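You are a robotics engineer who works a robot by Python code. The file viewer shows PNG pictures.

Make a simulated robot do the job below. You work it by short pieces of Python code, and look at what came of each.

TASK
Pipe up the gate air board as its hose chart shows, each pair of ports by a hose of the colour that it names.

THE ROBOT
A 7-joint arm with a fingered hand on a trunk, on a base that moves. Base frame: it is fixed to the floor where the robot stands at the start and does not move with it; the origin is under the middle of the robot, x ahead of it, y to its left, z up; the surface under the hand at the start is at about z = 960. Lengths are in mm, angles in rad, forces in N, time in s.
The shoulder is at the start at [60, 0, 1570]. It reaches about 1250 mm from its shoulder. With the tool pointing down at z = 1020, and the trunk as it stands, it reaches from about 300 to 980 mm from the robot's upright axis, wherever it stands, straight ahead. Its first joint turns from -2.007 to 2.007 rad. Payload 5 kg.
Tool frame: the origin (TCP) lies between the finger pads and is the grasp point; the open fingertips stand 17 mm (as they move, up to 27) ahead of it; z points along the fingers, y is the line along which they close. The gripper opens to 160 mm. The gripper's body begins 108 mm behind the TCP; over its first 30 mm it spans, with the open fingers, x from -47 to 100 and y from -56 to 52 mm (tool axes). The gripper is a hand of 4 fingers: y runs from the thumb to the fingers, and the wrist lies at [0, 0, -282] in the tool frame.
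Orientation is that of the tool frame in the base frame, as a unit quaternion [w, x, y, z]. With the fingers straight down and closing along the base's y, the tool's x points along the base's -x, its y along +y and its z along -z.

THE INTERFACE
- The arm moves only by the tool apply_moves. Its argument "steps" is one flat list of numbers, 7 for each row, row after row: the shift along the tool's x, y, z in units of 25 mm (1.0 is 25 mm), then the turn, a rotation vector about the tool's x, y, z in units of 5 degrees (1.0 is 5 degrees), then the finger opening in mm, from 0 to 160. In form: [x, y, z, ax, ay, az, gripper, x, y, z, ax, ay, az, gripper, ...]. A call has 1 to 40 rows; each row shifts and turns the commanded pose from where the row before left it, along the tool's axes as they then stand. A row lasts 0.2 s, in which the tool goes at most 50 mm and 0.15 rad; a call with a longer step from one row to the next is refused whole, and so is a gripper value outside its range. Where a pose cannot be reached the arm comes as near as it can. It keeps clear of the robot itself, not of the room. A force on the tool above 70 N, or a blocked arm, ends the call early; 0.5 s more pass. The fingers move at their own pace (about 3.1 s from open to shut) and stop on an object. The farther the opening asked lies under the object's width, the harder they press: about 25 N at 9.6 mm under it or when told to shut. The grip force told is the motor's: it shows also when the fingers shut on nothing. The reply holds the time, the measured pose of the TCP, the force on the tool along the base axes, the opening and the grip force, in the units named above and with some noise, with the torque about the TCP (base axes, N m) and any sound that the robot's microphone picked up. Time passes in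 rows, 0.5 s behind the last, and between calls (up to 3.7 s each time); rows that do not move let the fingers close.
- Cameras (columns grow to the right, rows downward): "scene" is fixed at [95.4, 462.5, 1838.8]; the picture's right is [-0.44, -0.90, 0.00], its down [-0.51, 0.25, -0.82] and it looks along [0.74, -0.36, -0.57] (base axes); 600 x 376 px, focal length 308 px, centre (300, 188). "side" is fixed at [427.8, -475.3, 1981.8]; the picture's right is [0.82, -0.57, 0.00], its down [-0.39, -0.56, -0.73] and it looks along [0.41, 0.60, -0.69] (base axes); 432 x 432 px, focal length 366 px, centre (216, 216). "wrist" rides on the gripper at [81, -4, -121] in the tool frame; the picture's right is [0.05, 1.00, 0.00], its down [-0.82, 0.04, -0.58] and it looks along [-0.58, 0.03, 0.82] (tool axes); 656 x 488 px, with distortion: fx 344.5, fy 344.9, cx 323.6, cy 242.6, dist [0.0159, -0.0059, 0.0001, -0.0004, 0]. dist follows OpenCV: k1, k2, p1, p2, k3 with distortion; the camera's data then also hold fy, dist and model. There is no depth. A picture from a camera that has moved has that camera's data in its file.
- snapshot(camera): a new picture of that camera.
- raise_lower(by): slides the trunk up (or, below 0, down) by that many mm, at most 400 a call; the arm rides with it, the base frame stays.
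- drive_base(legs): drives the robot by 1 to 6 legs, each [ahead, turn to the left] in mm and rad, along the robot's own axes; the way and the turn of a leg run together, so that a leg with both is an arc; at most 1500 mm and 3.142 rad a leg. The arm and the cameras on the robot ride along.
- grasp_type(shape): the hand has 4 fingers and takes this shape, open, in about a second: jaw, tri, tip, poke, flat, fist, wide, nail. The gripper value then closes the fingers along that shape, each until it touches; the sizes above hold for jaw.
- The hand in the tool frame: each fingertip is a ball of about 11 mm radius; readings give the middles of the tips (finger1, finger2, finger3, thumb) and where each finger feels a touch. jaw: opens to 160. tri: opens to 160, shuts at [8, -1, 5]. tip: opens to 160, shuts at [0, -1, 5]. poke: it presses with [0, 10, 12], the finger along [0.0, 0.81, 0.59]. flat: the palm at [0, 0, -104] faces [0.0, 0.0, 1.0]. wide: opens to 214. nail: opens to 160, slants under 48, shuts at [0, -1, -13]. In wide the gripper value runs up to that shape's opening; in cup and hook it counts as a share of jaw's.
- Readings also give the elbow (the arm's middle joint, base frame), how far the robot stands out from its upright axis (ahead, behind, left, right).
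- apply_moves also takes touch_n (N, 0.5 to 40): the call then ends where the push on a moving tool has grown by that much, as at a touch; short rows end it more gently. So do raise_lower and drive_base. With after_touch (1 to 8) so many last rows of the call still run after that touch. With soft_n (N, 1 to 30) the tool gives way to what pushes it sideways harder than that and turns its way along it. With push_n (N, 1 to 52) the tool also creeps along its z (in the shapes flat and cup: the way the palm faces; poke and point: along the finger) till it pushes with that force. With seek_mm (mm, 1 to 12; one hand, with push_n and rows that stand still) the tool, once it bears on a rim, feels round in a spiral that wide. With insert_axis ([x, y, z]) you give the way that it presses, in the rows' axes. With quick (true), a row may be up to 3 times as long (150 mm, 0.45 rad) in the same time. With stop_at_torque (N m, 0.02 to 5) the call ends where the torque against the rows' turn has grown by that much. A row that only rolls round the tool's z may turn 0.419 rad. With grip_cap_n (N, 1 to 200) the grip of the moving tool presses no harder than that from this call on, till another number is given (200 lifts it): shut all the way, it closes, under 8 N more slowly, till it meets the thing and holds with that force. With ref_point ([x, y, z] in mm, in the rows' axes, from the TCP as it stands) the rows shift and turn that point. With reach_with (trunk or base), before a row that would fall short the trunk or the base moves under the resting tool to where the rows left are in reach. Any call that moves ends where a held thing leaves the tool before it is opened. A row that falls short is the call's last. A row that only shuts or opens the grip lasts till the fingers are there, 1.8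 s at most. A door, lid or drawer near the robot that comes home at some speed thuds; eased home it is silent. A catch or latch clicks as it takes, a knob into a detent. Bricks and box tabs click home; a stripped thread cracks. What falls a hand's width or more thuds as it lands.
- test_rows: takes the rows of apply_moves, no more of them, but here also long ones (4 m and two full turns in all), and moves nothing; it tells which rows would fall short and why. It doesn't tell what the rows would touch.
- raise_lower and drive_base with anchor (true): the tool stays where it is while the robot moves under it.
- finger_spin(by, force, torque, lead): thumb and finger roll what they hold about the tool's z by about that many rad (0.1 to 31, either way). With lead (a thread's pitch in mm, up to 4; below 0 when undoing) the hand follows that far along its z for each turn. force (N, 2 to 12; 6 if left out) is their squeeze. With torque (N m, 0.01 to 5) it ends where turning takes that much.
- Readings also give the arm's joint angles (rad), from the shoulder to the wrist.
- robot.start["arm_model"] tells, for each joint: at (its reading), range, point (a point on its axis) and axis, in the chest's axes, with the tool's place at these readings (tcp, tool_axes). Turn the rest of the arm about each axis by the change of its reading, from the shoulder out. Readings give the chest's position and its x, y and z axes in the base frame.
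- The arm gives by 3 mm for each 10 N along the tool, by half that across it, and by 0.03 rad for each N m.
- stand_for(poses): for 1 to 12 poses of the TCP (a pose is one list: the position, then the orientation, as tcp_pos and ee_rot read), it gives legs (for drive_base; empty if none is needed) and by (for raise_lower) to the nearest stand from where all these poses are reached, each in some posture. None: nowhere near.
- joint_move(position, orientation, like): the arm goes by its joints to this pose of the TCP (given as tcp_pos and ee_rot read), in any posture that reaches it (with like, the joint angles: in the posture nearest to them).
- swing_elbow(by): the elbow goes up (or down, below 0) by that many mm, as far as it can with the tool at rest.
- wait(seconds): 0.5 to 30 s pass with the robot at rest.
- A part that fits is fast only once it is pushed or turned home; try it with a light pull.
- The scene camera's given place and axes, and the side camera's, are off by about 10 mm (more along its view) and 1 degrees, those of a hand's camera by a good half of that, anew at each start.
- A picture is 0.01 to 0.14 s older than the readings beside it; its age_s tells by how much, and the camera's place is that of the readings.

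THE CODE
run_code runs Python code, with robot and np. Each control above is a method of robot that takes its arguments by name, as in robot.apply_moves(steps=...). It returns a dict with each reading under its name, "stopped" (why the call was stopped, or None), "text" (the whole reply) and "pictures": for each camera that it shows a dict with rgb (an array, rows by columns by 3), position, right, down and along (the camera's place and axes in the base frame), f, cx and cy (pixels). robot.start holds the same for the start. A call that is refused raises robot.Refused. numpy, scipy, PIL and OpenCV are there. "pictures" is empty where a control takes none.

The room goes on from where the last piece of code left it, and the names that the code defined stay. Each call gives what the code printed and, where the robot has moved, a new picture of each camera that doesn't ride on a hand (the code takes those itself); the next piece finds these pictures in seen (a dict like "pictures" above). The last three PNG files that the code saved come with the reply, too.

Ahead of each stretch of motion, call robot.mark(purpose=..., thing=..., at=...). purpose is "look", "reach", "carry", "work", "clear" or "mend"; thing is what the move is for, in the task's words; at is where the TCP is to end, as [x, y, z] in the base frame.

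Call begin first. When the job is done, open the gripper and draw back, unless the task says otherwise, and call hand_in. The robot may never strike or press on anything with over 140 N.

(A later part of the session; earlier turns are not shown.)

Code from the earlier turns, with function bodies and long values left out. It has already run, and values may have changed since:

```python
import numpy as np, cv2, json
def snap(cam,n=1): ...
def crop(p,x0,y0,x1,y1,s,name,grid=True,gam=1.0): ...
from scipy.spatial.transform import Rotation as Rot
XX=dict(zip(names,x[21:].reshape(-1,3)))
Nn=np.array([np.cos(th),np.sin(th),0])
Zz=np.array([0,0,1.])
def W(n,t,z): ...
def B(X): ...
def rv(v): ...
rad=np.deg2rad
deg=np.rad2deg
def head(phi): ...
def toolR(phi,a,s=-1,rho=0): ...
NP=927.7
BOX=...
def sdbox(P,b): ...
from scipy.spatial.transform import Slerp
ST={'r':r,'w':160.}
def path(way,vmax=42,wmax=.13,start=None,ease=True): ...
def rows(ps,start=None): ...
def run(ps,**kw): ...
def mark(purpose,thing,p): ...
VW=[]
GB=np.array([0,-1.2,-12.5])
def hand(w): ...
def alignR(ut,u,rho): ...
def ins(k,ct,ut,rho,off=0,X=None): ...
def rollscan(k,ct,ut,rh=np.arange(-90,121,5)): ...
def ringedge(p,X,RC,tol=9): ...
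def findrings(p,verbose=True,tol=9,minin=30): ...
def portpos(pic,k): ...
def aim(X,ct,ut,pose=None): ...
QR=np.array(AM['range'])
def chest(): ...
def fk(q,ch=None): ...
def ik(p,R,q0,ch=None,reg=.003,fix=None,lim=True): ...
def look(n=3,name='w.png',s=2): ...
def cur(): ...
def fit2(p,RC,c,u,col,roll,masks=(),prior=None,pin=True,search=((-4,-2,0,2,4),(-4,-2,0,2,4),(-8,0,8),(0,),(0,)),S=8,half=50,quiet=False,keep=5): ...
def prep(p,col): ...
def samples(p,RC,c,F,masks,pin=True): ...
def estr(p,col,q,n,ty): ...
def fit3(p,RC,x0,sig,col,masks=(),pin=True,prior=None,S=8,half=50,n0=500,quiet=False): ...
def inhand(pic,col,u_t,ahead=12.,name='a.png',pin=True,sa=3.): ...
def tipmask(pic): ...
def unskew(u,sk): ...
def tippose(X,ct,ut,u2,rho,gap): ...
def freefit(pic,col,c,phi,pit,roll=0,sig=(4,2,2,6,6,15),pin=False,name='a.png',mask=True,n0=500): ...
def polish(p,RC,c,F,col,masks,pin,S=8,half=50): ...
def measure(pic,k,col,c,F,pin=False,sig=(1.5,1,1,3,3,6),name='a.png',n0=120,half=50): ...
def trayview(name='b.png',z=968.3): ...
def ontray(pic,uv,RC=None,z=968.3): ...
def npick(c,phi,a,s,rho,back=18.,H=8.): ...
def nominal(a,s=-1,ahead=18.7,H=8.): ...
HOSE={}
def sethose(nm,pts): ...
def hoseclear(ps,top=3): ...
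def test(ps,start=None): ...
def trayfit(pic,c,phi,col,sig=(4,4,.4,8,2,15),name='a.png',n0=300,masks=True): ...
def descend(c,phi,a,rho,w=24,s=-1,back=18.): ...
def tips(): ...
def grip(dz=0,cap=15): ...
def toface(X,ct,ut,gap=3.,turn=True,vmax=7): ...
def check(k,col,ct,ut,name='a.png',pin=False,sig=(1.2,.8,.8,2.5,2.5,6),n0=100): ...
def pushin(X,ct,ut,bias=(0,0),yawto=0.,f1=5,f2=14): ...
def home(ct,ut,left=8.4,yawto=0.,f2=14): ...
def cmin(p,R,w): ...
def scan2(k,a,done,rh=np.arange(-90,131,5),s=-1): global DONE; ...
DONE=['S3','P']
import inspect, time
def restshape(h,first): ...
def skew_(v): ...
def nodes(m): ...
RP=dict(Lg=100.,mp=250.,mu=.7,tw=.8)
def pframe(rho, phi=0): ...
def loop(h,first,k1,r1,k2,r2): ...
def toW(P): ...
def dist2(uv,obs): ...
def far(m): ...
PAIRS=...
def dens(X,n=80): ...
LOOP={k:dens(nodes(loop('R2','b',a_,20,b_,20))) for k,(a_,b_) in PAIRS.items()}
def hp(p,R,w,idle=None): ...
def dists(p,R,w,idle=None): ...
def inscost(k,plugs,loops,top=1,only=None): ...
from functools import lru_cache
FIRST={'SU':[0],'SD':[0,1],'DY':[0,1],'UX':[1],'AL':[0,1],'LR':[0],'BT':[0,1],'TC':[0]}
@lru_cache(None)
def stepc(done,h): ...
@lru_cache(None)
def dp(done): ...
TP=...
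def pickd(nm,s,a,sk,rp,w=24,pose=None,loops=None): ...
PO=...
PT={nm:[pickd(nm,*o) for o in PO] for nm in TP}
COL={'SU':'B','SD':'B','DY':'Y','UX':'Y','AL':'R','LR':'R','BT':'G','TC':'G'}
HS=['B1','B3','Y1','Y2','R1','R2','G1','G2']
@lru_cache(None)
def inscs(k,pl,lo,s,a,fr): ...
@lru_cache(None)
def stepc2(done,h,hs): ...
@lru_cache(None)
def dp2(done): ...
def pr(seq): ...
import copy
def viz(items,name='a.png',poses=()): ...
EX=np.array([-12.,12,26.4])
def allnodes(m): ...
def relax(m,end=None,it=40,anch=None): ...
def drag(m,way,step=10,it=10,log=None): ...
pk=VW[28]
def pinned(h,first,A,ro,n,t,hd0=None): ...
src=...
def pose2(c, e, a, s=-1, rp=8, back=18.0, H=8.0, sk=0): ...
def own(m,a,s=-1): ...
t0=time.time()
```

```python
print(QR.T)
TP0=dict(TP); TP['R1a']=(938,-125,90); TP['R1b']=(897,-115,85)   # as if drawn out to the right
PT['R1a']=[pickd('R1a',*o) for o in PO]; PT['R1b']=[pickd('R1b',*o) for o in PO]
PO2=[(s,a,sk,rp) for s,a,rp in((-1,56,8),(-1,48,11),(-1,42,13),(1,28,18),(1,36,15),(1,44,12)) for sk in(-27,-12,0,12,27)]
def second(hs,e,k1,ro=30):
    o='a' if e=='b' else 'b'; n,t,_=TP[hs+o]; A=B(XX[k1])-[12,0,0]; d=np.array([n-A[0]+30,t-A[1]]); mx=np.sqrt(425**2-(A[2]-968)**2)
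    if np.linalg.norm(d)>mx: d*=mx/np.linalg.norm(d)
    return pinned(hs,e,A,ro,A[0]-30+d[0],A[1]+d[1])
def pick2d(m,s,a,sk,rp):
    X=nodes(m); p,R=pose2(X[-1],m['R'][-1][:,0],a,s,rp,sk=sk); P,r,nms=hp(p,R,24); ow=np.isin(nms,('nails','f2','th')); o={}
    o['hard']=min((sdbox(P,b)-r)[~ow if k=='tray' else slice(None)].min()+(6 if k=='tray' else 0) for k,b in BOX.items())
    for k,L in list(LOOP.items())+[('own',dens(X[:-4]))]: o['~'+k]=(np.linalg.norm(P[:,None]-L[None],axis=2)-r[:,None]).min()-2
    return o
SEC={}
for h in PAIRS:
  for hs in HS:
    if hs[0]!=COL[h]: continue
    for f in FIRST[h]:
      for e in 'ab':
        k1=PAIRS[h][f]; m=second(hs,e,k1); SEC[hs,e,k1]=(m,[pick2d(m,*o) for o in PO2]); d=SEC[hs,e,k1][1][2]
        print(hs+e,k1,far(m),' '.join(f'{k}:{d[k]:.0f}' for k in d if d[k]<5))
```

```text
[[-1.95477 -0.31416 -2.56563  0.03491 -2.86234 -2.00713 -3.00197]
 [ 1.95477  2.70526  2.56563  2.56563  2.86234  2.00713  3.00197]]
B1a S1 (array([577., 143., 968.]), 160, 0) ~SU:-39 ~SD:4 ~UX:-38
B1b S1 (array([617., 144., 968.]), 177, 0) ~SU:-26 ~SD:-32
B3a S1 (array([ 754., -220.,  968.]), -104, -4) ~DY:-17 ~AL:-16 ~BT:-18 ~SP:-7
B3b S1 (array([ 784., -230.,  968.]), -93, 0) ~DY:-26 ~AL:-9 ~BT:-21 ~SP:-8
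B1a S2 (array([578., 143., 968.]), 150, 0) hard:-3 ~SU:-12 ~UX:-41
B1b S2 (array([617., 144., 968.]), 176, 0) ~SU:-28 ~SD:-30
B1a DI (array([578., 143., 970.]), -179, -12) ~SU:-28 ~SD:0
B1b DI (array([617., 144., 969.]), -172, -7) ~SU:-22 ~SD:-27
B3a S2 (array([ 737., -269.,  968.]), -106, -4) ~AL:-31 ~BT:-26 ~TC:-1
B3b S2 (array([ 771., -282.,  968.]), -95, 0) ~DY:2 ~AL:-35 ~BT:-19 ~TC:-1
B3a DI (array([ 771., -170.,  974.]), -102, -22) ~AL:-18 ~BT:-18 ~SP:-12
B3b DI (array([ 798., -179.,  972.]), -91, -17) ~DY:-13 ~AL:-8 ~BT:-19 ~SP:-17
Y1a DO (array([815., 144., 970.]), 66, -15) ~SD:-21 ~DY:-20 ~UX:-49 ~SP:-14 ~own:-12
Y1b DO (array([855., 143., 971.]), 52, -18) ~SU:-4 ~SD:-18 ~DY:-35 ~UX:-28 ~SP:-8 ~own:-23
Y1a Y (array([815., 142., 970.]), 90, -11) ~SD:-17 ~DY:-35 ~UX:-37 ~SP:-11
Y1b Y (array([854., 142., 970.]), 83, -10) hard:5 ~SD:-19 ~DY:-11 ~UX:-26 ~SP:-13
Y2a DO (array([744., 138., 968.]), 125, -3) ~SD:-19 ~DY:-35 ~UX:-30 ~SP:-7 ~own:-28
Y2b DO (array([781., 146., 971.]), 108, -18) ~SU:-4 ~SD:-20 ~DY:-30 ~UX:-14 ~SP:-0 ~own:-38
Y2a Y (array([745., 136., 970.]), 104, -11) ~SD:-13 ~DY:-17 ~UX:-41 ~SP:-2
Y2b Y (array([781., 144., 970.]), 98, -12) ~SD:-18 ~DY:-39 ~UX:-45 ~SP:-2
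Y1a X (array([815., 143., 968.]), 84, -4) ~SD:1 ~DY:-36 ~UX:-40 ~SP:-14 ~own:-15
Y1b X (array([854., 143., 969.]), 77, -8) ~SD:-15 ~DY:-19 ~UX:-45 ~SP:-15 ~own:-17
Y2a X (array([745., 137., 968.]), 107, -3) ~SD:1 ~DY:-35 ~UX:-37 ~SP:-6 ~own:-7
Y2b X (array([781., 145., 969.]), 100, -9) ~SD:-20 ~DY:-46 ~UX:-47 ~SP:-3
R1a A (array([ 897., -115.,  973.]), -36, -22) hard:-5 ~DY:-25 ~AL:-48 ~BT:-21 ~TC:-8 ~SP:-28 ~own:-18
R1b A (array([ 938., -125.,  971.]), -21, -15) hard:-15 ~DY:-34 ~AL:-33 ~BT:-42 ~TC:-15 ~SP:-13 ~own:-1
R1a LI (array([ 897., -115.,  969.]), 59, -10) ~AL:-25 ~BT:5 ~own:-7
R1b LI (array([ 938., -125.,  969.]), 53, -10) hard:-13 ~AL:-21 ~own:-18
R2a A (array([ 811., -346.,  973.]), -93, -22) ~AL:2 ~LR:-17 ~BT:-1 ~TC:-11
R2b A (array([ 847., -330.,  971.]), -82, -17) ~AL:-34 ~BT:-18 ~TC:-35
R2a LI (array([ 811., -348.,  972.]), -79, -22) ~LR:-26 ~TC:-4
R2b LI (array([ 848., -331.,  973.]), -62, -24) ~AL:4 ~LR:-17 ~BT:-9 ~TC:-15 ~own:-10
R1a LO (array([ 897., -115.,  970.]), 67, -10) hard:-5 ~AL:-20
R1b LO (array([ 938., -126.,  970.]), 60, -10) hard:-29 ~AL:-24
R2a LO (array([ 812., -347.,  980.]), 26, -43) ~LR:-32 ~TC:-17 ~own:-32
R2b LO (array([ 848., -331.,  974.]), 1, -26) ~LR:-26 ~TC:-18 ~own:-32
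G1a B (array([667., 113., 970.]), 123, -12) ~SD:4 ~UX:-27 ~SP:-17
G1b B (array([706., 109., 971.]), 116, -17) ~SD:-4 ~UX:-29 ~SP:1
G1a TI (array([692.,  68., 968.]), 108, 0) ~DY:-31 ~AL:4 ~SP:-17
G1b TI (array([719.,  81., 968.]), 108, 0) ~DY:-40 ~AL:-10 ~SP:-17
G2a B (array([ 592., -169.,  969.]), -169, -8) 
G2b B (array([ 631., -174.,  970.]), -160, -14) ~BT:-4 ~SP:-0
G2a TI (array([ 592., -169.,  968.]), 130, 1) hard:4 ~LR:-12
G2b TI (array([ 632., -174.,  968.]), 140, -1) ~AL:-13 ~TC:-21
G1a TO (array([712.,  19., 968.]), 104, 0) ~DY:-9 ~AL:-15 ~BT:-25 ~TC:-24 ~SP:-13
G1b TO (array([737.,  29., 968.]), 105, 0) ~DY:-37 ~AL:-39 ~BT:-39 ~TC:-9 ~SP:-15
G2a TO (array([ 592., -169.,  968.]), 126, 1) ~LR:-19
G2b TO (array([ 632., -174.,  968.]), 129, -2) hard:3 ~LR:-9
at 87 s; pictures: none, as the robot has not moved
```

```python
@lru_cache(None)
def stepc3(done,h,hs):
    dn=[d[0] for d in done]; used=[d[1] for d in done]
    pl=('S3','P')+tuple(x for j in dn for x in PAIRS[j]); lo=('SP',)+tuple(dn); out=[]
    for e in 'ab':
        pk_={}
        for o,d in zip(PO,PT[hs+e]):
            c=(30 if d['hard']<0 else max(0,6-d['hard'])*.15)+sum(max(0,5-d['~'+j]) for j in lo)/15+sum(max(0,-d[k]) for k in TP if k[:2] not in used and not(k[:2]=='R1' and hs!='R1'))/10+abs(o[2])/35
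            key=(o[0],o[1],abs(o[2])>12)
            if key not in pk_ or c<pk_[key][0]: pk_[key]=(round(float(c),1),hs+e)+o
        for f in FIRST[h]:
            k1,k2=PAIRS[h][f],PAIRS[h][1-f]
            b1=min((pc[0]+inscs(k1,pl,lo,*key)[0],pc,inscs(k1,pl,lo,*key)) for key,pc in pk_.items()); o2=[]
            for o,d in zip(PO2,SEC[hs,e,k1][1]):
                c=(30 if d['hard']<0 else 0)+sum(max(0,5-d['~'+j]) for j in lo)/15+max(0,5-d['~own'])/10+abs(o[2])/35
                i2=inscs(k2,pl+(k1,),lo,o[0],o[1],abs(o[2])>12); o2.append((c+i2[0],(round(float(c),1),)+o,i2))
            b2=min(o2); out.append((b1[0]+b2[0],b1[1],b1[2],b2[1],b2[2]))
    return min(out)
@lru_cache(None)
def dp3(done):
    dn=[d[0] for d in done]; used=[d[1] for d in done]; rest=[h for h in PAIRS if h not in dn]
    if not rest: return 0,()
    o=[]
    for h in rest:
        for hs in HS:
            if hs[0]!=COL[h] or hs in used: continue
            s=stepc3(done,h,hs); r=dp3(tuple(sorted(done+((h,hs),)))); ex=(.7 if hs=='B3' and 'R2' not in used else 0)+(.7 if hs=='Y1' and 'Y2' not in used else 0)
            o.append((s[0]+r[0]+ex,((h,)+s[1:],)+r[1]))
    return min(o)
t0=time.time(); res=dp3(()); print(time.time()-t0,res[0]); pr(res[1])
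for h in PAIRS:
  for hs in HS:
    if hs[0]==COL[h]:
        s=stepc3((),h,hs); r=dp3(((h,hs),)); print(h,hs,round(s[0]+r[0],1),[x[0]+':'+x[1][1] for x in r[1]])
print('LR first'); pr(dp3((('LR','R1'),))[1])
```

```text
31.05823254585266 24.540852768948803
   DY [(1.1, 'Y2b', -1, 56, 0, 13), (1.4, 'Y', -1, 56, 110, 0, 9, 58), (0.4, -1, 56, 12, 8), (1.2, 'DO', -1, 56, 40, 0, 3, 83)]
   SD [(0.3, 'B3b', -1, 56, 12, 13), (0.2, 'S2', -1, 56, -60, 0, 9, 12), (0.3, 1, 28, -12, 18), (1.6, 'DI', 1, 28, 35, 0, 7, 30)]
   BT [(0.0, 'G1b', 1, 28, 0, 18), (1.5, 'B', 1, 28, 0, 0, 9, 23), (0.3, -1, 56, -12, 8), (0.0, 'TI', -1, 56, 0, 0, 9, 46)]
   SU [(0.0, 'B1a', -1, 48, 0, 10), (1.6, 'S1', -1, 48, -105, 0, 8, 11), (0.1, -1, 56, 0, 8), (0.3, 'UI', -1, 56, 65, 0, 9, 53)]
   UX [(2.6, 'Y1a', -1, 48, -12, 16), (1.9, 'X', -1, 48, 35, 0, 5, 6), (0.8, 1, 28, -27, 18), (2.3, 'UO', 1, 28, -10, 1, 9, 13)]
   AL [(1.2, 'R1a', -1, 56, -42, 7), (0.9, 'LI', -1, 56, 35, 1, 9, 45), (0.7, -1, 56, -12, 8), (0.2, 'A', -1, 56, -15, 0, 9, 11)]
   TC [(0.0, 'G2a', -1, 48, 0, 10), (1.2, 'TO', -1, 48, 40, 0, 4, 16), (0.0, -1, 56, 0, 8), (0.0, 'CAP', -1, 56, 0, 0, 9, 91)]
   LR [(0.0, 'R2b', -1, 56, 0, 13), (0.2, 'LO', -1, 56, 45, 0, 7, 44), (0.9, -1, 42, -12, 13), (0.6, 'ROD', -1, 42, 20, 0, 8, 80)]
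SU B1 29.6 ['DY:Y2b', 'SD:B3b', 'BT:G1b', 'UX:Y1a', 'AL:R1a', 'TC:G2a', 'LR:R2b']
SU B3 28.8 ['BT:G1b', 'UX:Y2b', 'SD:B1a', 'DY:Y1a', 'AL:R1a', 'TC:G2a', 'LR:R2b']
SD B1 27.1 ['SU:B3b', 'BT:G1b', 'DY:Y1a', 'UX:Y2a', 'AL:R1a', 'TC:G2a', 'LR:R2b']
SD B3 24.0 ['BT:G1b', 'DY:Y1a', 'SU:B1a', 'UX:Y2a', 'AL:R1a', 'TC:G2a', 'LR:R2b']
DY Y1 24.6 ['SD:B3b', 'BT:G1b', 'SU:B1a', 'UX:Y2a', 'AL:R1a', 'TC:G2a', 'LR:R2b']
DY Y2 24.5 ['SD:B3b', 'BT:G1b', 'SU:B1a', 'UX:Y1a', 'AL:R1a', 'TC:G2a', 'LR:R2b']
UX Y1 30.0 ['DY:Y2b', 'LR:R1b', 'SD:B3b', 'AL:R2b', 'BT:G1b', 'SU:B1a', 'TC:G2a']
UX Y2 27.4 ['SD:B3b', 'BT:G1b', 'SU:B1a', 'DY:Y1a', 'AL:R1a', 'TC:G2a', 'LR:R2b']
AL R1 30.2 ['SD:B3a', 'BT:G1b', 'DY:Y2b', 'SU:B1a', 'UX:Y1a', 'TC:G2a', 'LR:R2b']
AL R2 32.0 ['LR:R1b', 'SD:B3a', 'BT:G1b', 'DY:Y2b', 'SU:B1a', 'UX:Y1a', 'TC:G2a']
LR R1 25.7 ['DY:Y2b', 'SD:B3b', 'BT:G1b', 'SU:B1a', 'UX:Y1a', 'AL:R2b', 'TC:G2a']
LR R2 25.5 ['DY:Y2b', 'SD:B3b', 'BT:G1b', 'SU:B1a', 'UX:Y1a', 'AL:R1a', 'TC:G2a']
BT G1 26.4 ['DY:Y2b', 'SD:B3b', 'SU:B1a', 'UX:Y1a', 'AL:R1a', 'TC:G2a', 'LR:R2b']
BT G2 30.2 ['TC:G1b', 'DY:Y2b', 'AL:R1a', 'LR:R2b', 'SD:B3b', 'SU:B1a', 'UX:Y1b']
TC G1 28.2 ['DY:Y2b', 'SD:B3b', 'SU:B1a', 'UX:Y1a', 'BT:G2a', 'AL:R1a', 'LR:R2b']
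TC G2 27.4 ['DY:Y1a', 'SD:B3b', 'BT:G1b', 'SU:B1a', 'UX:Y2b', 'AL:R1a', 'LR:R2b']
LR first
   DY [(1.1, 'Y2b', -1, 56, 0, 13), (1.4, 'Y', -1, 56, 110, 0, 9, 24), (0.4, -1, 56, 12, 8), (1.2, 'DO', -1, 56, 40, 0, 3, 83)]
   SD [(0.3, 'B3b', -1, 56, 12, 13), (0.2, 'S2', -1, 56, -60, 0, 9, 12), (0.3, 1, 28, -12, 18), (1.6, 'DI', 1, 28, 35, 0, 7, 30)]
   BT [(0.0, 'G1b', 1, 28, 0, 18), (1.5, 'B', 1, 28, 0, 0, 9, 23), (0.3, -1, 56, -12, 8), (0.1, 'TI', -1, 56, -20, 0, 9, 15)]
   SU [(0.0, 'B1a', -1, 48, 0, 10), (1.6, 'S1', -1, 48, -105, 0, 8, 11), (0.1, -1, 56, 0, 8), (0.3, 'UI', -1, 56, 65, 0, 9, 53)]
   UX [(2.6, 'Y1a', -1, 48, -12, 16), (1.9, 'X', -1, 48, 35, 0, 5, 6), (0.8, 1, 28, -27, 18), (2.3, 'UO', 1, 28, -10, 1, 9, 13)]
   AL [(0.0, 'R2b', -1, 56, 0, 7), (0.2, 'A', -1, 56, -15, 0, 9, 11), (1.7, -1, 48, 12, 11), (0.5, 'LI', -1, 48, -50, 0, 9, 13)]
   TC [(0.0, 'G2a', -1, 56, 0, 7), (1.6, 'TO', -1, 56, 120, 0, 9, 20), (0.0, -1, 42, 0, 13), (0.6, 'CAP', -1, 42, 0, 0, 9, 92)]
at 87 s; pictures: none, as the robot has not moved
```

```python
def hookpose(n,t,hd,a,rp,dz=0,w=4):
    R=toolR(hd,a,-1,rp); N_=hand(w)['nails'][:,:3]@R.T; lo=N_[N_[:,2].argmin()]; return W(n,t,961+dz)-lo,R
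def dd(p,R,w,idle=(124,-15)):
    P,r,nm=hp(p,R,w,idle); ow=np.isin(nm,('nails','f2','th')); o=[]
    for k,b in BOX.items():
        d=sdbox(P,b)-r
        if k=='tray': d=np.where(ow,99,d)
        o.append((round(float(d.min())),str(nm[d.argmin()]),k))
    for k in DONE:
        n,t,z=B(XX[k]); d=sdbox(P,(NP-32,NP,t-8,t+8,z-8,z+8))-r; o.append((round(float(d.min())),str(nm[d.argmin()]),'plug'+k))
    h=[]
    for k,L in HOSE.items(): d=(np.linalg.norm(P[:,None]-L[None],axis=2)-r[:,None]).min(1)-2; h.append((round(float(d.min())),str(nm[d.argmin()]),k))
    return sorted(o)[:2],sorted(h)[:2]
for a in(50,56):
  for hd in(45,55,65,75):
    for rp in(12,):
        print(a,hd,rp,dd(*hookpose(882,-52,hd,a,rp),4),dd(*hookpose(882,-95,hd,a,rp,15),4)[1],dd(*hookpose(882,-140,hd,a,rp,25),4)[1],dd(*hookpose(915,-310,hd,a,rp),4)[0])
```

```text
50 45 12 ([(14, 'f1', 'tray'), (67, 'body', 'plugP')], [(7, 'body', 'SP')]) [(21, 'body', 'SP')] [(32, 'f3', 'SP')] [(-1, 'body', 'DROP'), (14, 'f1', 'tray')]
50 55 12 ([(14, 'f1', 'tray'), (55, 'wrist', 'MAIN')], [(13, 'body', 'SP')]) [(23, 'f3', 'SP')] [(27, 'f1', 'SP')] [(-9, 'body', 'DROP'), (14, 'f1', 'tray')]
50 65 12 ([(14, 'f1', 'tray'), (31, 'wrist', 'DROP')], [(21, 'body', 'SP')]) [(19, 'f3', 'SP')] [(22, 'f3', 'SP')] [(-13, 'body', 'DROP'), (12, 'body', 'board')]
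50 75 12 ([(1, 'wrist', 'DROP'), (1, 'wrist', 'LIFT')], [(23, 'f3', 'SP')]) [(22, 'f3', 'SP')] [(8, 'f3', 'SP')] [(-24, 'body', 'DROP'), (0, 'body', 'board')]
56 45 12 ([(17, 'f1', 'tray'), (53, 'wrist', 'plugP')], [(8, 'body', 'SP')]) [(15, 'body', 'SP')] [(32, 'f1', 'SP')] [(-12, 'body', 'DROP'), (17, 'f1', 'tray')]
56 55 12 ([(17, 'f1', 'tray'), (40, 'wrist', 'MAIN')], [(15, 'body', 'SP')]) [(24, 'body', 'SP')] [(26, 'f1', 'SP')] [(-22, 'body', 'DROP'), (16, 'body', 'board')]
56 65 12 ([(17, 'f1', 'tray'), (17, 'wrist', 'MAIN')], [(19, 'body', 'SP')]) [(19, 'f3', 'SP')] [(25, 'f3', 'SP')] [(-26, 'body', 'DROP'), (5, 'body', 'board')]
56 75 12 ([(-7, 'wrist', 'MAIN'), (-1, 'wrist', 'LIFT')], [(25, 'body', 'SP')]) [(20, 'f3', 'SP')] [(10, 'f3', 'SP')] [(-30, 'body', 'DROP'), (-5, 'body', 'board')]
at 87 s; pictures: none, as the robot has not moved
```

```python
def scanpath(ps,idle='auto'):
    o={}
    for i,(p,R,w) in enumerate(ps):
        a_,b_=dd(p,R,int(round(max(w,4)/2)*2) if w>0 else 10,(124,-15) if w>0 else None)
        for d,nm,k in a_+b_:
            if k not in o or d<o[k][0]: o[k]=(d,nm,k,i)
    return sorted(o.values())[:6]
def test(ps):
    t=robot.test_rows(steps=rows(ps))['text']; print(len(ps),'rows',scanpath(ps),'\n ',t[:600]); return 'every row' in t
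p,R=cur()
pa,Ra=hookpose(893,-42,58,54,10,dz=14)
Rm=toolR(20,54,-1,0)
way=[(p-Nn*4,R,20),(p-Nn*38-R[:,2]*22,R,20),(W(835,-125,1245),Slerp([0,1],Rot.from_matrix([R,Rm]))(.5).as_matrix(),14),(W(830,-235,1200),toolR(35,54,-1,8),8),(W(865,-230,1060),Ra,4),(W(885,-165,1000),Ra,4),(pa,Ra,4)]
ps0=[(p-Nn*1.5,R,20)]*2
ps=ps0+path(way[1:],start=(p-Nn*1.5,R)); ps=[(a_,b_,20 if i<5 else c_) for i,(a_,b_,c_) in enumerate(ps)]
test(ps); print([ (i,dd(*x[:2],20)[1][0][:2]) for i,x in enumerate(ps)])
viz([(LOOP['SP'],(80,120,255))],poses=[ps[-1]])
```

```text
22 rows [(-3, 'f3', 'SUP', 0), (1, 'f3', 'plugS3', 2), (1, 'nails', 'plugP', 0), (1, 'th', 'DROP', 15), (7, 'nails', 'SP', 2), (26, 'f1', 'tray', 21)] 
  every row is in reach
fingertips at the last pose, as now bent (base frame): [[778.0, 188.0, 975.0], [865.0, 175.0, 991.0], [799.0, 231.0, 1011.0], [894.0, 164.0, 987.0]]
[(0, (10, 'f2')), (1, (10, 'f2')), (2, (7, 'nails')), (3, (14, 'f1')), (4, (36, 'nails')), (5, (55, 'f2')), (6, (74, 'f2')), (7, (81, 'f2')), (8, (83, 'f1')), (9, (86, 'f1')), (10, (94, 'f3')), (11, (102, 'f3')), (12, (91, 'f3')), (13, (68, 'f3')), (14, (52, 'f3')), (15, (38, 'f3')), (16, (7, 'f3')), (17, (22, 'f3')), (18, (30, 'f1')), (19, (23, 'body')), (20, (8, 'body')), (21, (11, 'body'))]
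at 87 s; pictures: scene, side, a.png
```

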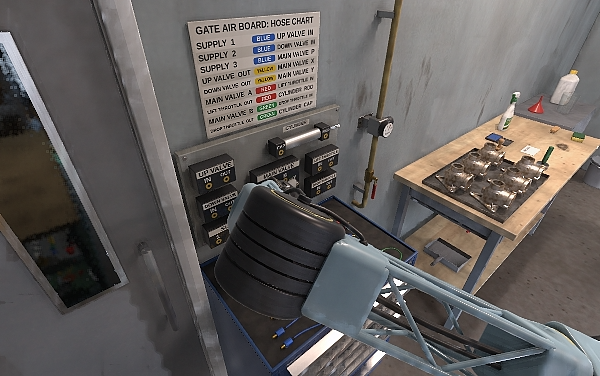

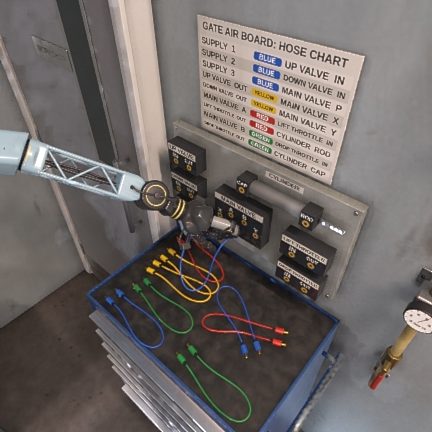

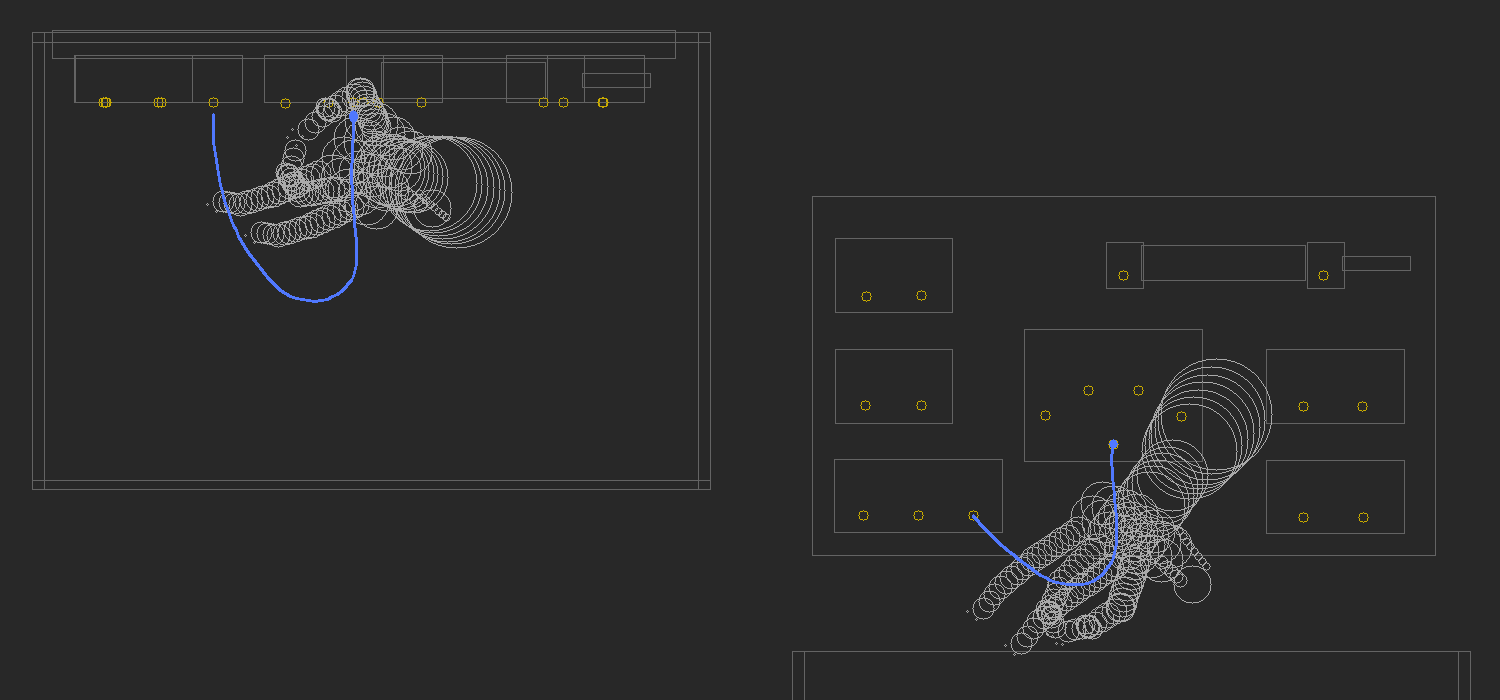

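```python
p,R=cur()
ps0=[(p-Nn*2.5,R,19),(p-Nn*7,R,19),(p-Nn*17-R[:,2]*3,R,19),(p-Nn*32-R[:,2]*14,R,19)]
way=[(W(838,-110,1235),Slerp([0,1],Rot.from_matrix([R,Rm]))(.35).as_matrix(),14),(W(825,-245,1200),toolR(35,54,-1,8),4),(W(848,-250,1045),toolR(50,54,-1,10),4),(W(880,-175,992),Ra,4),(pa,Ra,4)]
ps=ps0+path(way,start=ps0[-1][:2],vmax=40); ps=[(a_,b_,19 if i<6 else max(4,19-3*(i-5))) for i,(a_,b_,c_) in enumerate(ps)]
if test(ps):
    mark('clear','blue hose at MAIN VALVE P',ps[7][0]); run(ps[:8])
    if not ST['r']['stopped']:
        mark('reach','red hose',pa); run(ps[8:])
    pk=look(3)
```

```text
24 rows [(-2, 'f3', 'SUP', 0), (1, 'nails', 'plugP', 0), (4, 'f3', 'plugS3', 2), (6, 'nails', 'SP', 2), (11, 'body', 'DROP', 19), (26, 'f1', 'tray', 23)] 
  every row is in reach
fingertips at the last pose, as now bent (base frame): [[778.0, 188.0, 975.0], [864.0, 175.0, 991.0], [799.0, 231.0, 1011.0], [893.0, 164.0, 987.0]]
t 90.7 stop None ntz [ 837.1 -136.2 1228.2] F [-0.6  0.7 -0.6] M [0.02, 0.01, 0.0] w 14.0 gf 0.2 q [-0.354, 0.557, -0.283, 1.915, 0.105, 0.04, -2.075]
    fingertips: [[29.8, 125.6, -15.4], [-0.5, 17.2, -12.4], [-29.9, 124.5, -15.1], [-0.5, -18.7, -14.0]] | joints allow a turn about the tool's z of: [6.283, -2.269]
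t 95.7 stop None ntz [892.1 -31.9 981.2] F [ 0.2 -1.   0.5] M [0.02, 0.01, 0.03] w 4.7 gf 0.0 q [0.454, 1.374, 0.867, 1.29, -0.311, 0.702, -2.702]
    fingertips: [[30.6, 122.0, -11.6], [0.0, 11.7, -11.5], [-30.4, 125.2, -14.6], [0.6, -15.2, -13.8]] | joints allow a turn about the tool's z of: [6.283, -0.698]
at 96 s; pictures: scene, side, w.png
```

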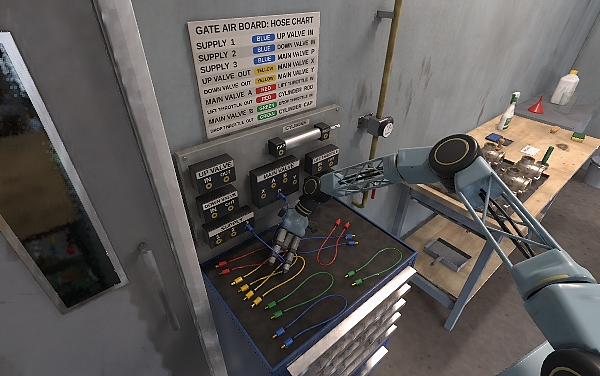

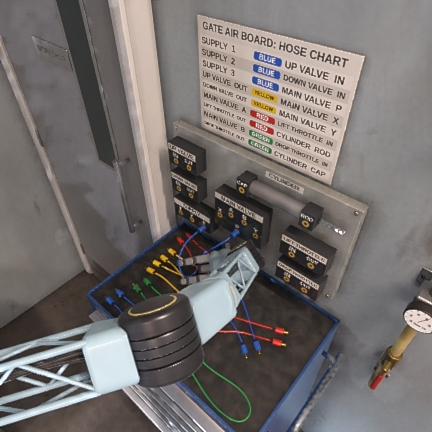

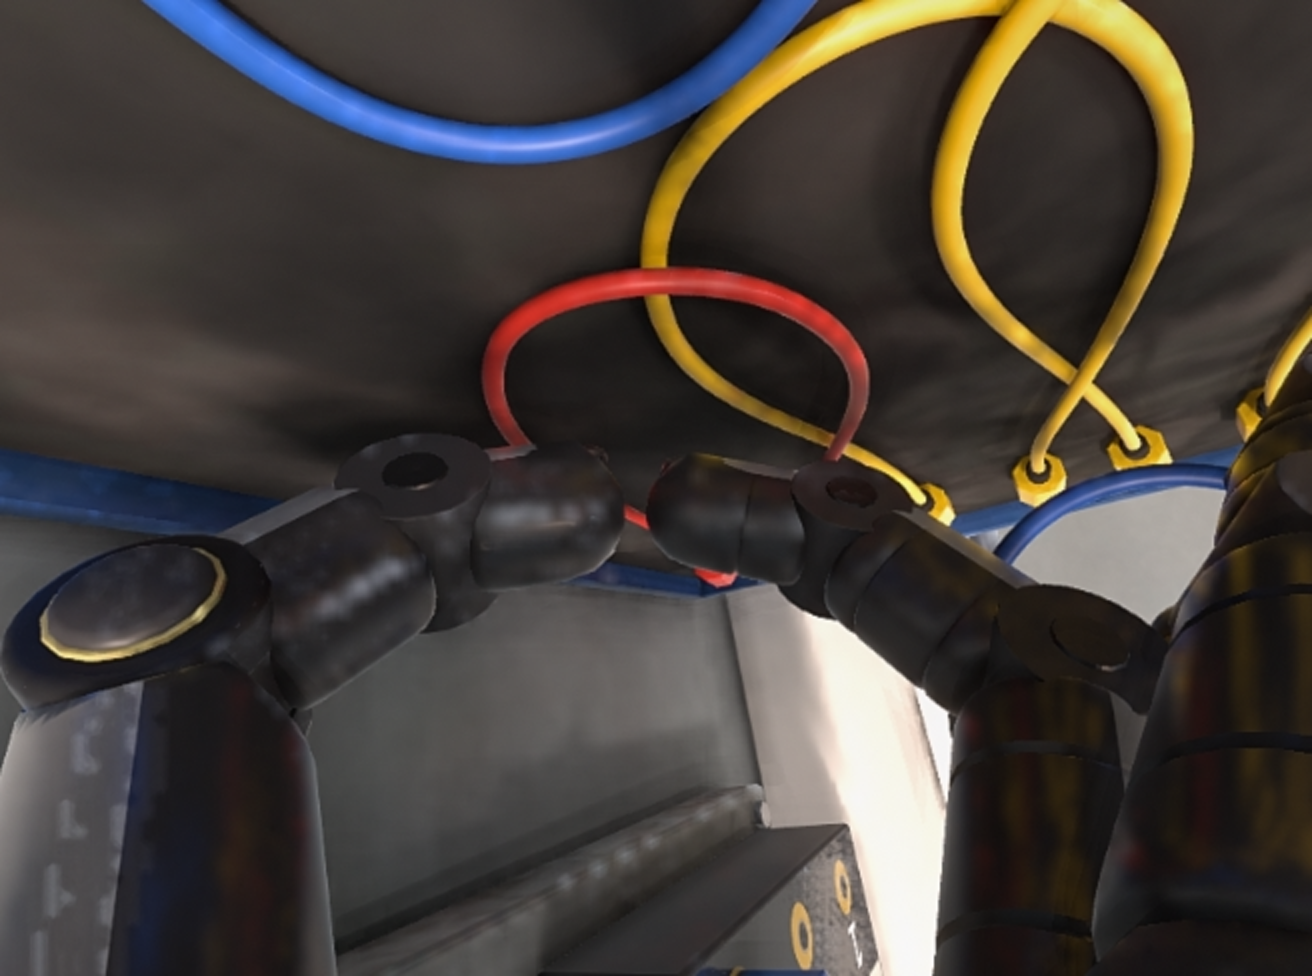

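```python
for nm,pts,z in(('red',[(520,440),(493,375),(520,320),(600,287),(680,280),(780,300),(850,355),(858,400),(840,455)],964.5),('yel',[(655,250),(660,310),(700,375),(780,418),(880,462)],962.3),('blue',[(520,145),(700,95),(300,88)],962.3)):
    print(nm,[B(ontray(pk,(u/2,v/2),z=z)).round()[:2].tolist() for u,v in pts])
p,R=cur(); print(B(hand(4)['nails'][:,:3]@R.T+p).round(1)); print(B(tips()).round())
crop(snap('scene',5),200,170,380,320,6,'a.png'); crop(snap('side',5),150,190,290,330,6,'b.png')
```

```text
red [[919.0, -33.0], [903.0, -60.0], [888.0, -71.0], [874.0, -70.0], [863.0, -62.0], [853.0, -45.0], [848.0, -14.0], [853.0, 12.0], [867.0, 50.0]]
yel [[864.0, -69.0], [871.0, -54.0], [877.0, -26.0], [872.0, 12.0], [860.0, 78.0]]
blue [[867.0, -96.0], [847.0, -89.0], [879.0, -115.0]]
[[902.2 -29.5 983.9]
 [894.  -24.4 985.7]
 [894.5 -38.8 975.3]
 [886.3 -33.7 977.1]]
[[ 774.    6.  995.]
 [ 881.  -32.  992.]
 [ 802.   45. 1033.]
 [ 903.  -48.  989.]]
at 96 s; pictures: a.png, b.png
```

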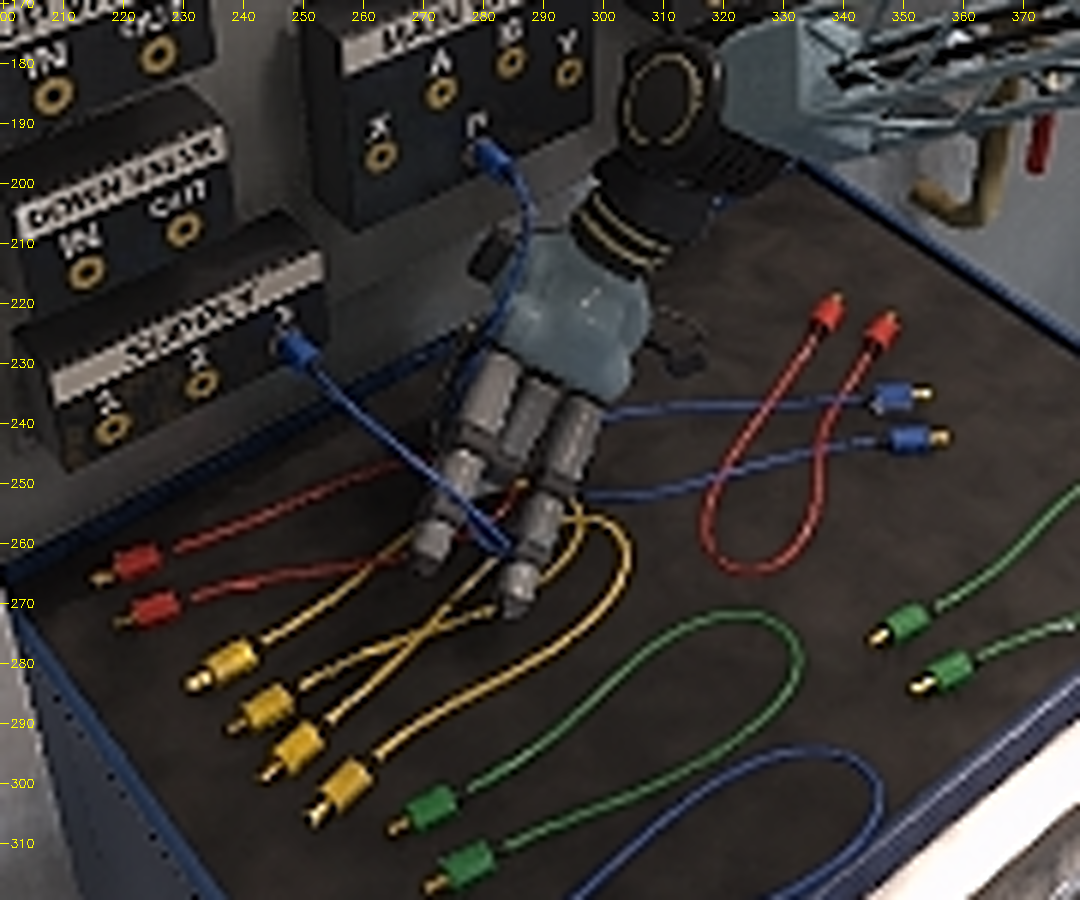

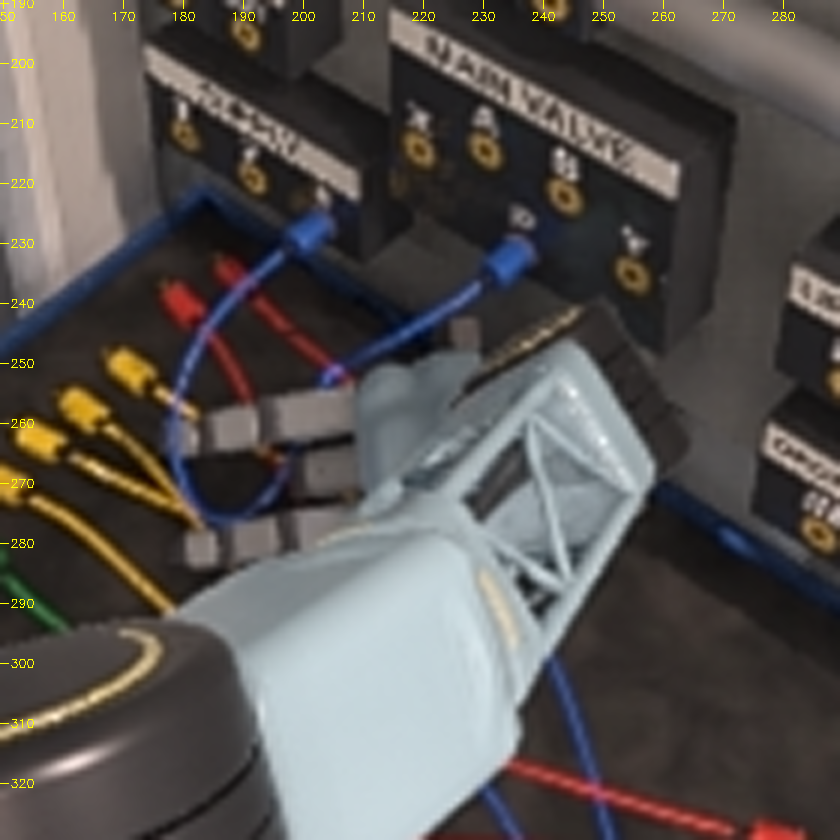

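```python
p,R=cur(); pe,Re=hookpose(897,-288,38,54,10)
mark('carry','red hose',pe)
r=run([(p-Zz*k+Nn*min(k/6,1.5),R,4) for k in(4,8,11,12.8,14.4,16,17.5)],touch_n=2.5)
p,R=cur(); print(B(hand(4)['nails'][:,:3]@R.T+p).round(1)); print(B(tips()).round(1))
dz=B(hand(4)['nails'][:,:3]@R.T+p)[:,2].min()-961; print(dz)
way=[(*hookpose(899,-110,56,54,10,dz+1.0),4),(*hookpose(899,-200,46,54,10,dz+1.0),4),(*hookpose(897,-288,36,54,10,dz+1.0),4)]
ps=path(way,vmax=22); test(ps); pk=look(3)
```

```text
t 97.7 stop stopped in row 7: the force on the tool changed by as much as was asked; the commanded pose now lies on the row's line, as far along as the tool got ntz [894.5 -33.1 966. ] F [-0.5  0.3  1.7] M [-0.02, -0.06, 0.02] w 4.7 gf 0.0 q [0.449, 1.396, 0.864, 1.271, -0.318, 0.696, -2.71]
    fingertips: [[30.6, 122.0, -11.6], [0.0, 11.7, -11.5], [-30.4, 125.2, -14.6], [0.0, -13.4, -13.8]] | joints allow a turn about the tool's z of: [6.283, -0.698] | stopped in row 7: the force on the tool changed by as much as was asked; the commanded pose now lies on the row's line, as far along as the tool got
[[903.3 -31.1 968.8]
 [895.1 -26.  970.5]
 [895.7 -40.5 960.2]
 [887.5 -35.4 961.9]]
[[ 774.5    4.2  979.2]
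 [ 882.5  -33.6  977.2]
 [ 802.7   42.6 1017.5]
 [ 903.1  -48.   974.6]]
-0.8162039280736053
13 rows [(3, 'body', 'DROP', 6), (12, 'f1', 'tray', 0), (23, 'body', 'SP', 0), (29, 'wrist', 'MAIN', 0), (32, 'wrist', 'LIFT', 2)] 
  every row is in reach
fingertips at the last pose, as now bent (base frame): [[825.0, -4.0, 981.0], [926.0, -57.0, 979.0], [858.0, 30.0, 1018.0], [945.0, -75.0, 976.0]]
at 98 s; pictures: scene, side, w.png
```

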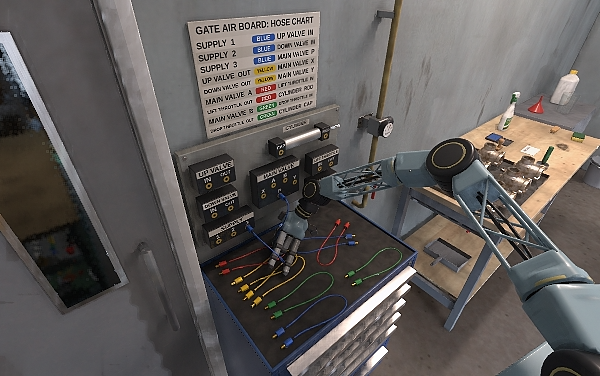

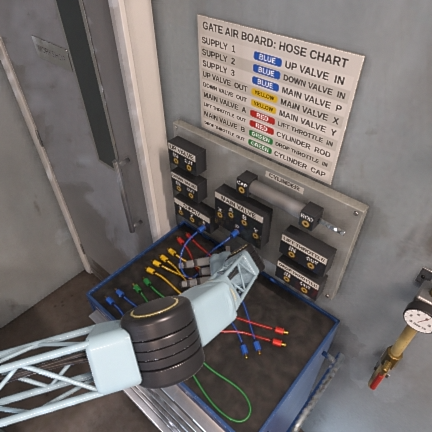

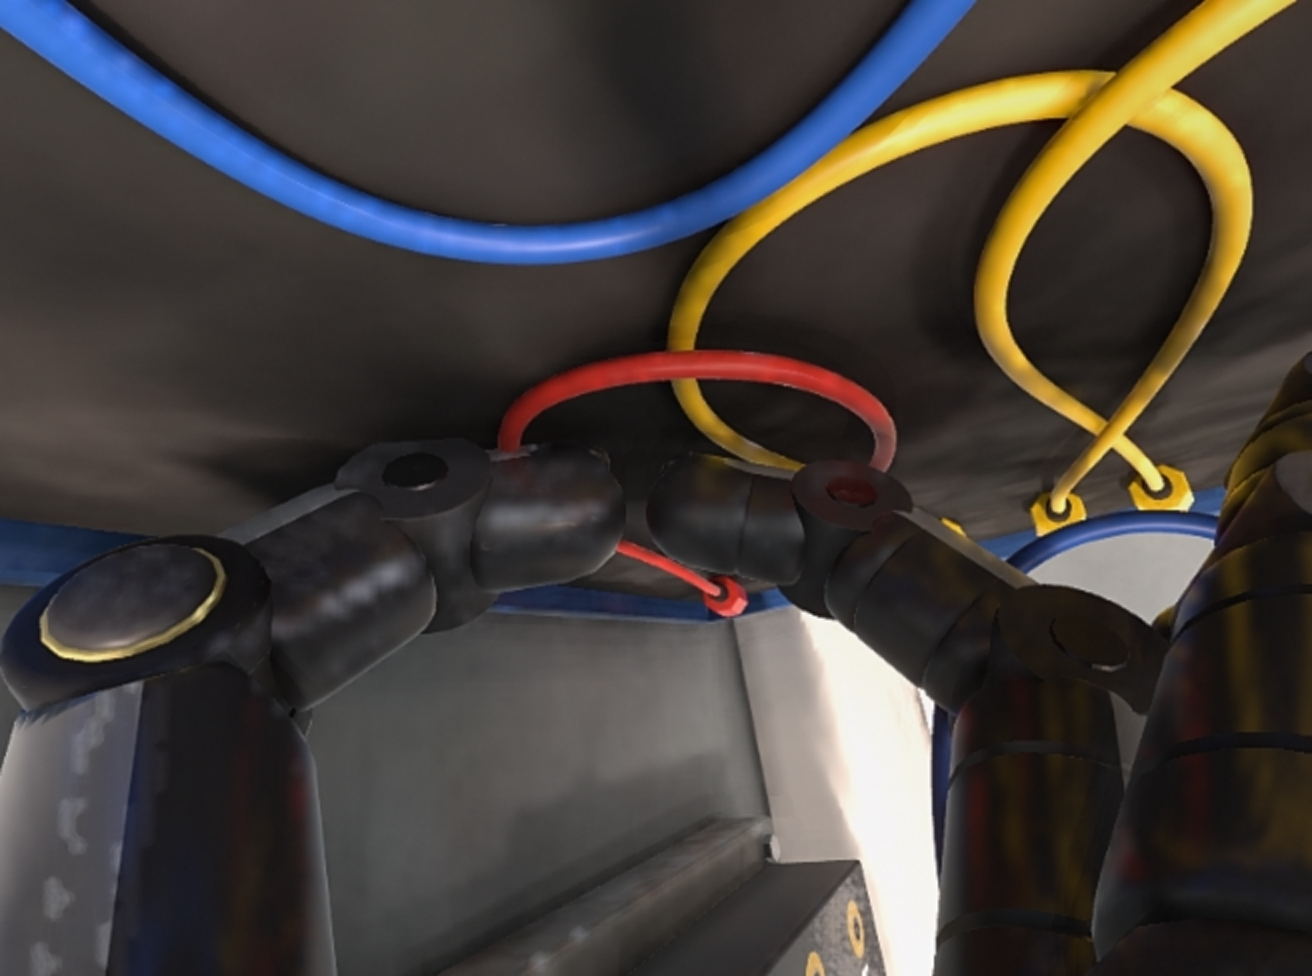

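```python
way=[(*hookpose(899,-110,53,54,10,dz+1.0),4),(*hookpose(899,-200,41,54,10,dz+1.0),4),(*hookpose(897,-288,33,54,10,dz+1.0),4)]
ps=path(way,vmax=22); print(scanpath(ps)); print([B(x[0]).round()[1] for x in ps])
run(ps[:6]); pk=look(3)
crop(snap('scene',5),200,170,380,320,6,'a.png')
```

```text
[(8, 'body', 'DROP', 6), (12, 'f1', 'tray', 0), (22, 'body', 'SP', 0), (31, 'wrist', 'MAIN', 0), (38, 'wrist', 'LIFT', 2)]
[np.float64(-42.0), np.float64(-60.0), np.float64(-82.0), np.float64(-103.0), np.float64(-125.0), np.float64(-146.0), np.float64(-168.0), np.float64(-190.0), np.float64(-211.0), np.float64(-233.0), np.float64(-255.0), np.float64(-272.0), np.float64(-281.0)]
t 99.3 stop None ntz [ 900.  -146.   965.8] F [-0.7  0.4  1.2] M [-0.04, 0.01, 0.01] w 5.0 gf 0.1 q [0.562, 1.391, 0.845, 1.255, -0.3, 0.658, -2.676]
    fingertips: [[30.6, 122.0, -11.6], [0.0, 11.7, -11.5], [-30.4, 125.2, -14.6], [-0.3, -15.5, -14.8]] | joints allow a turn about the tool's z of: [6.283, -0.698]
at 99 s; pictures: scene, side, w.png, a.png
```

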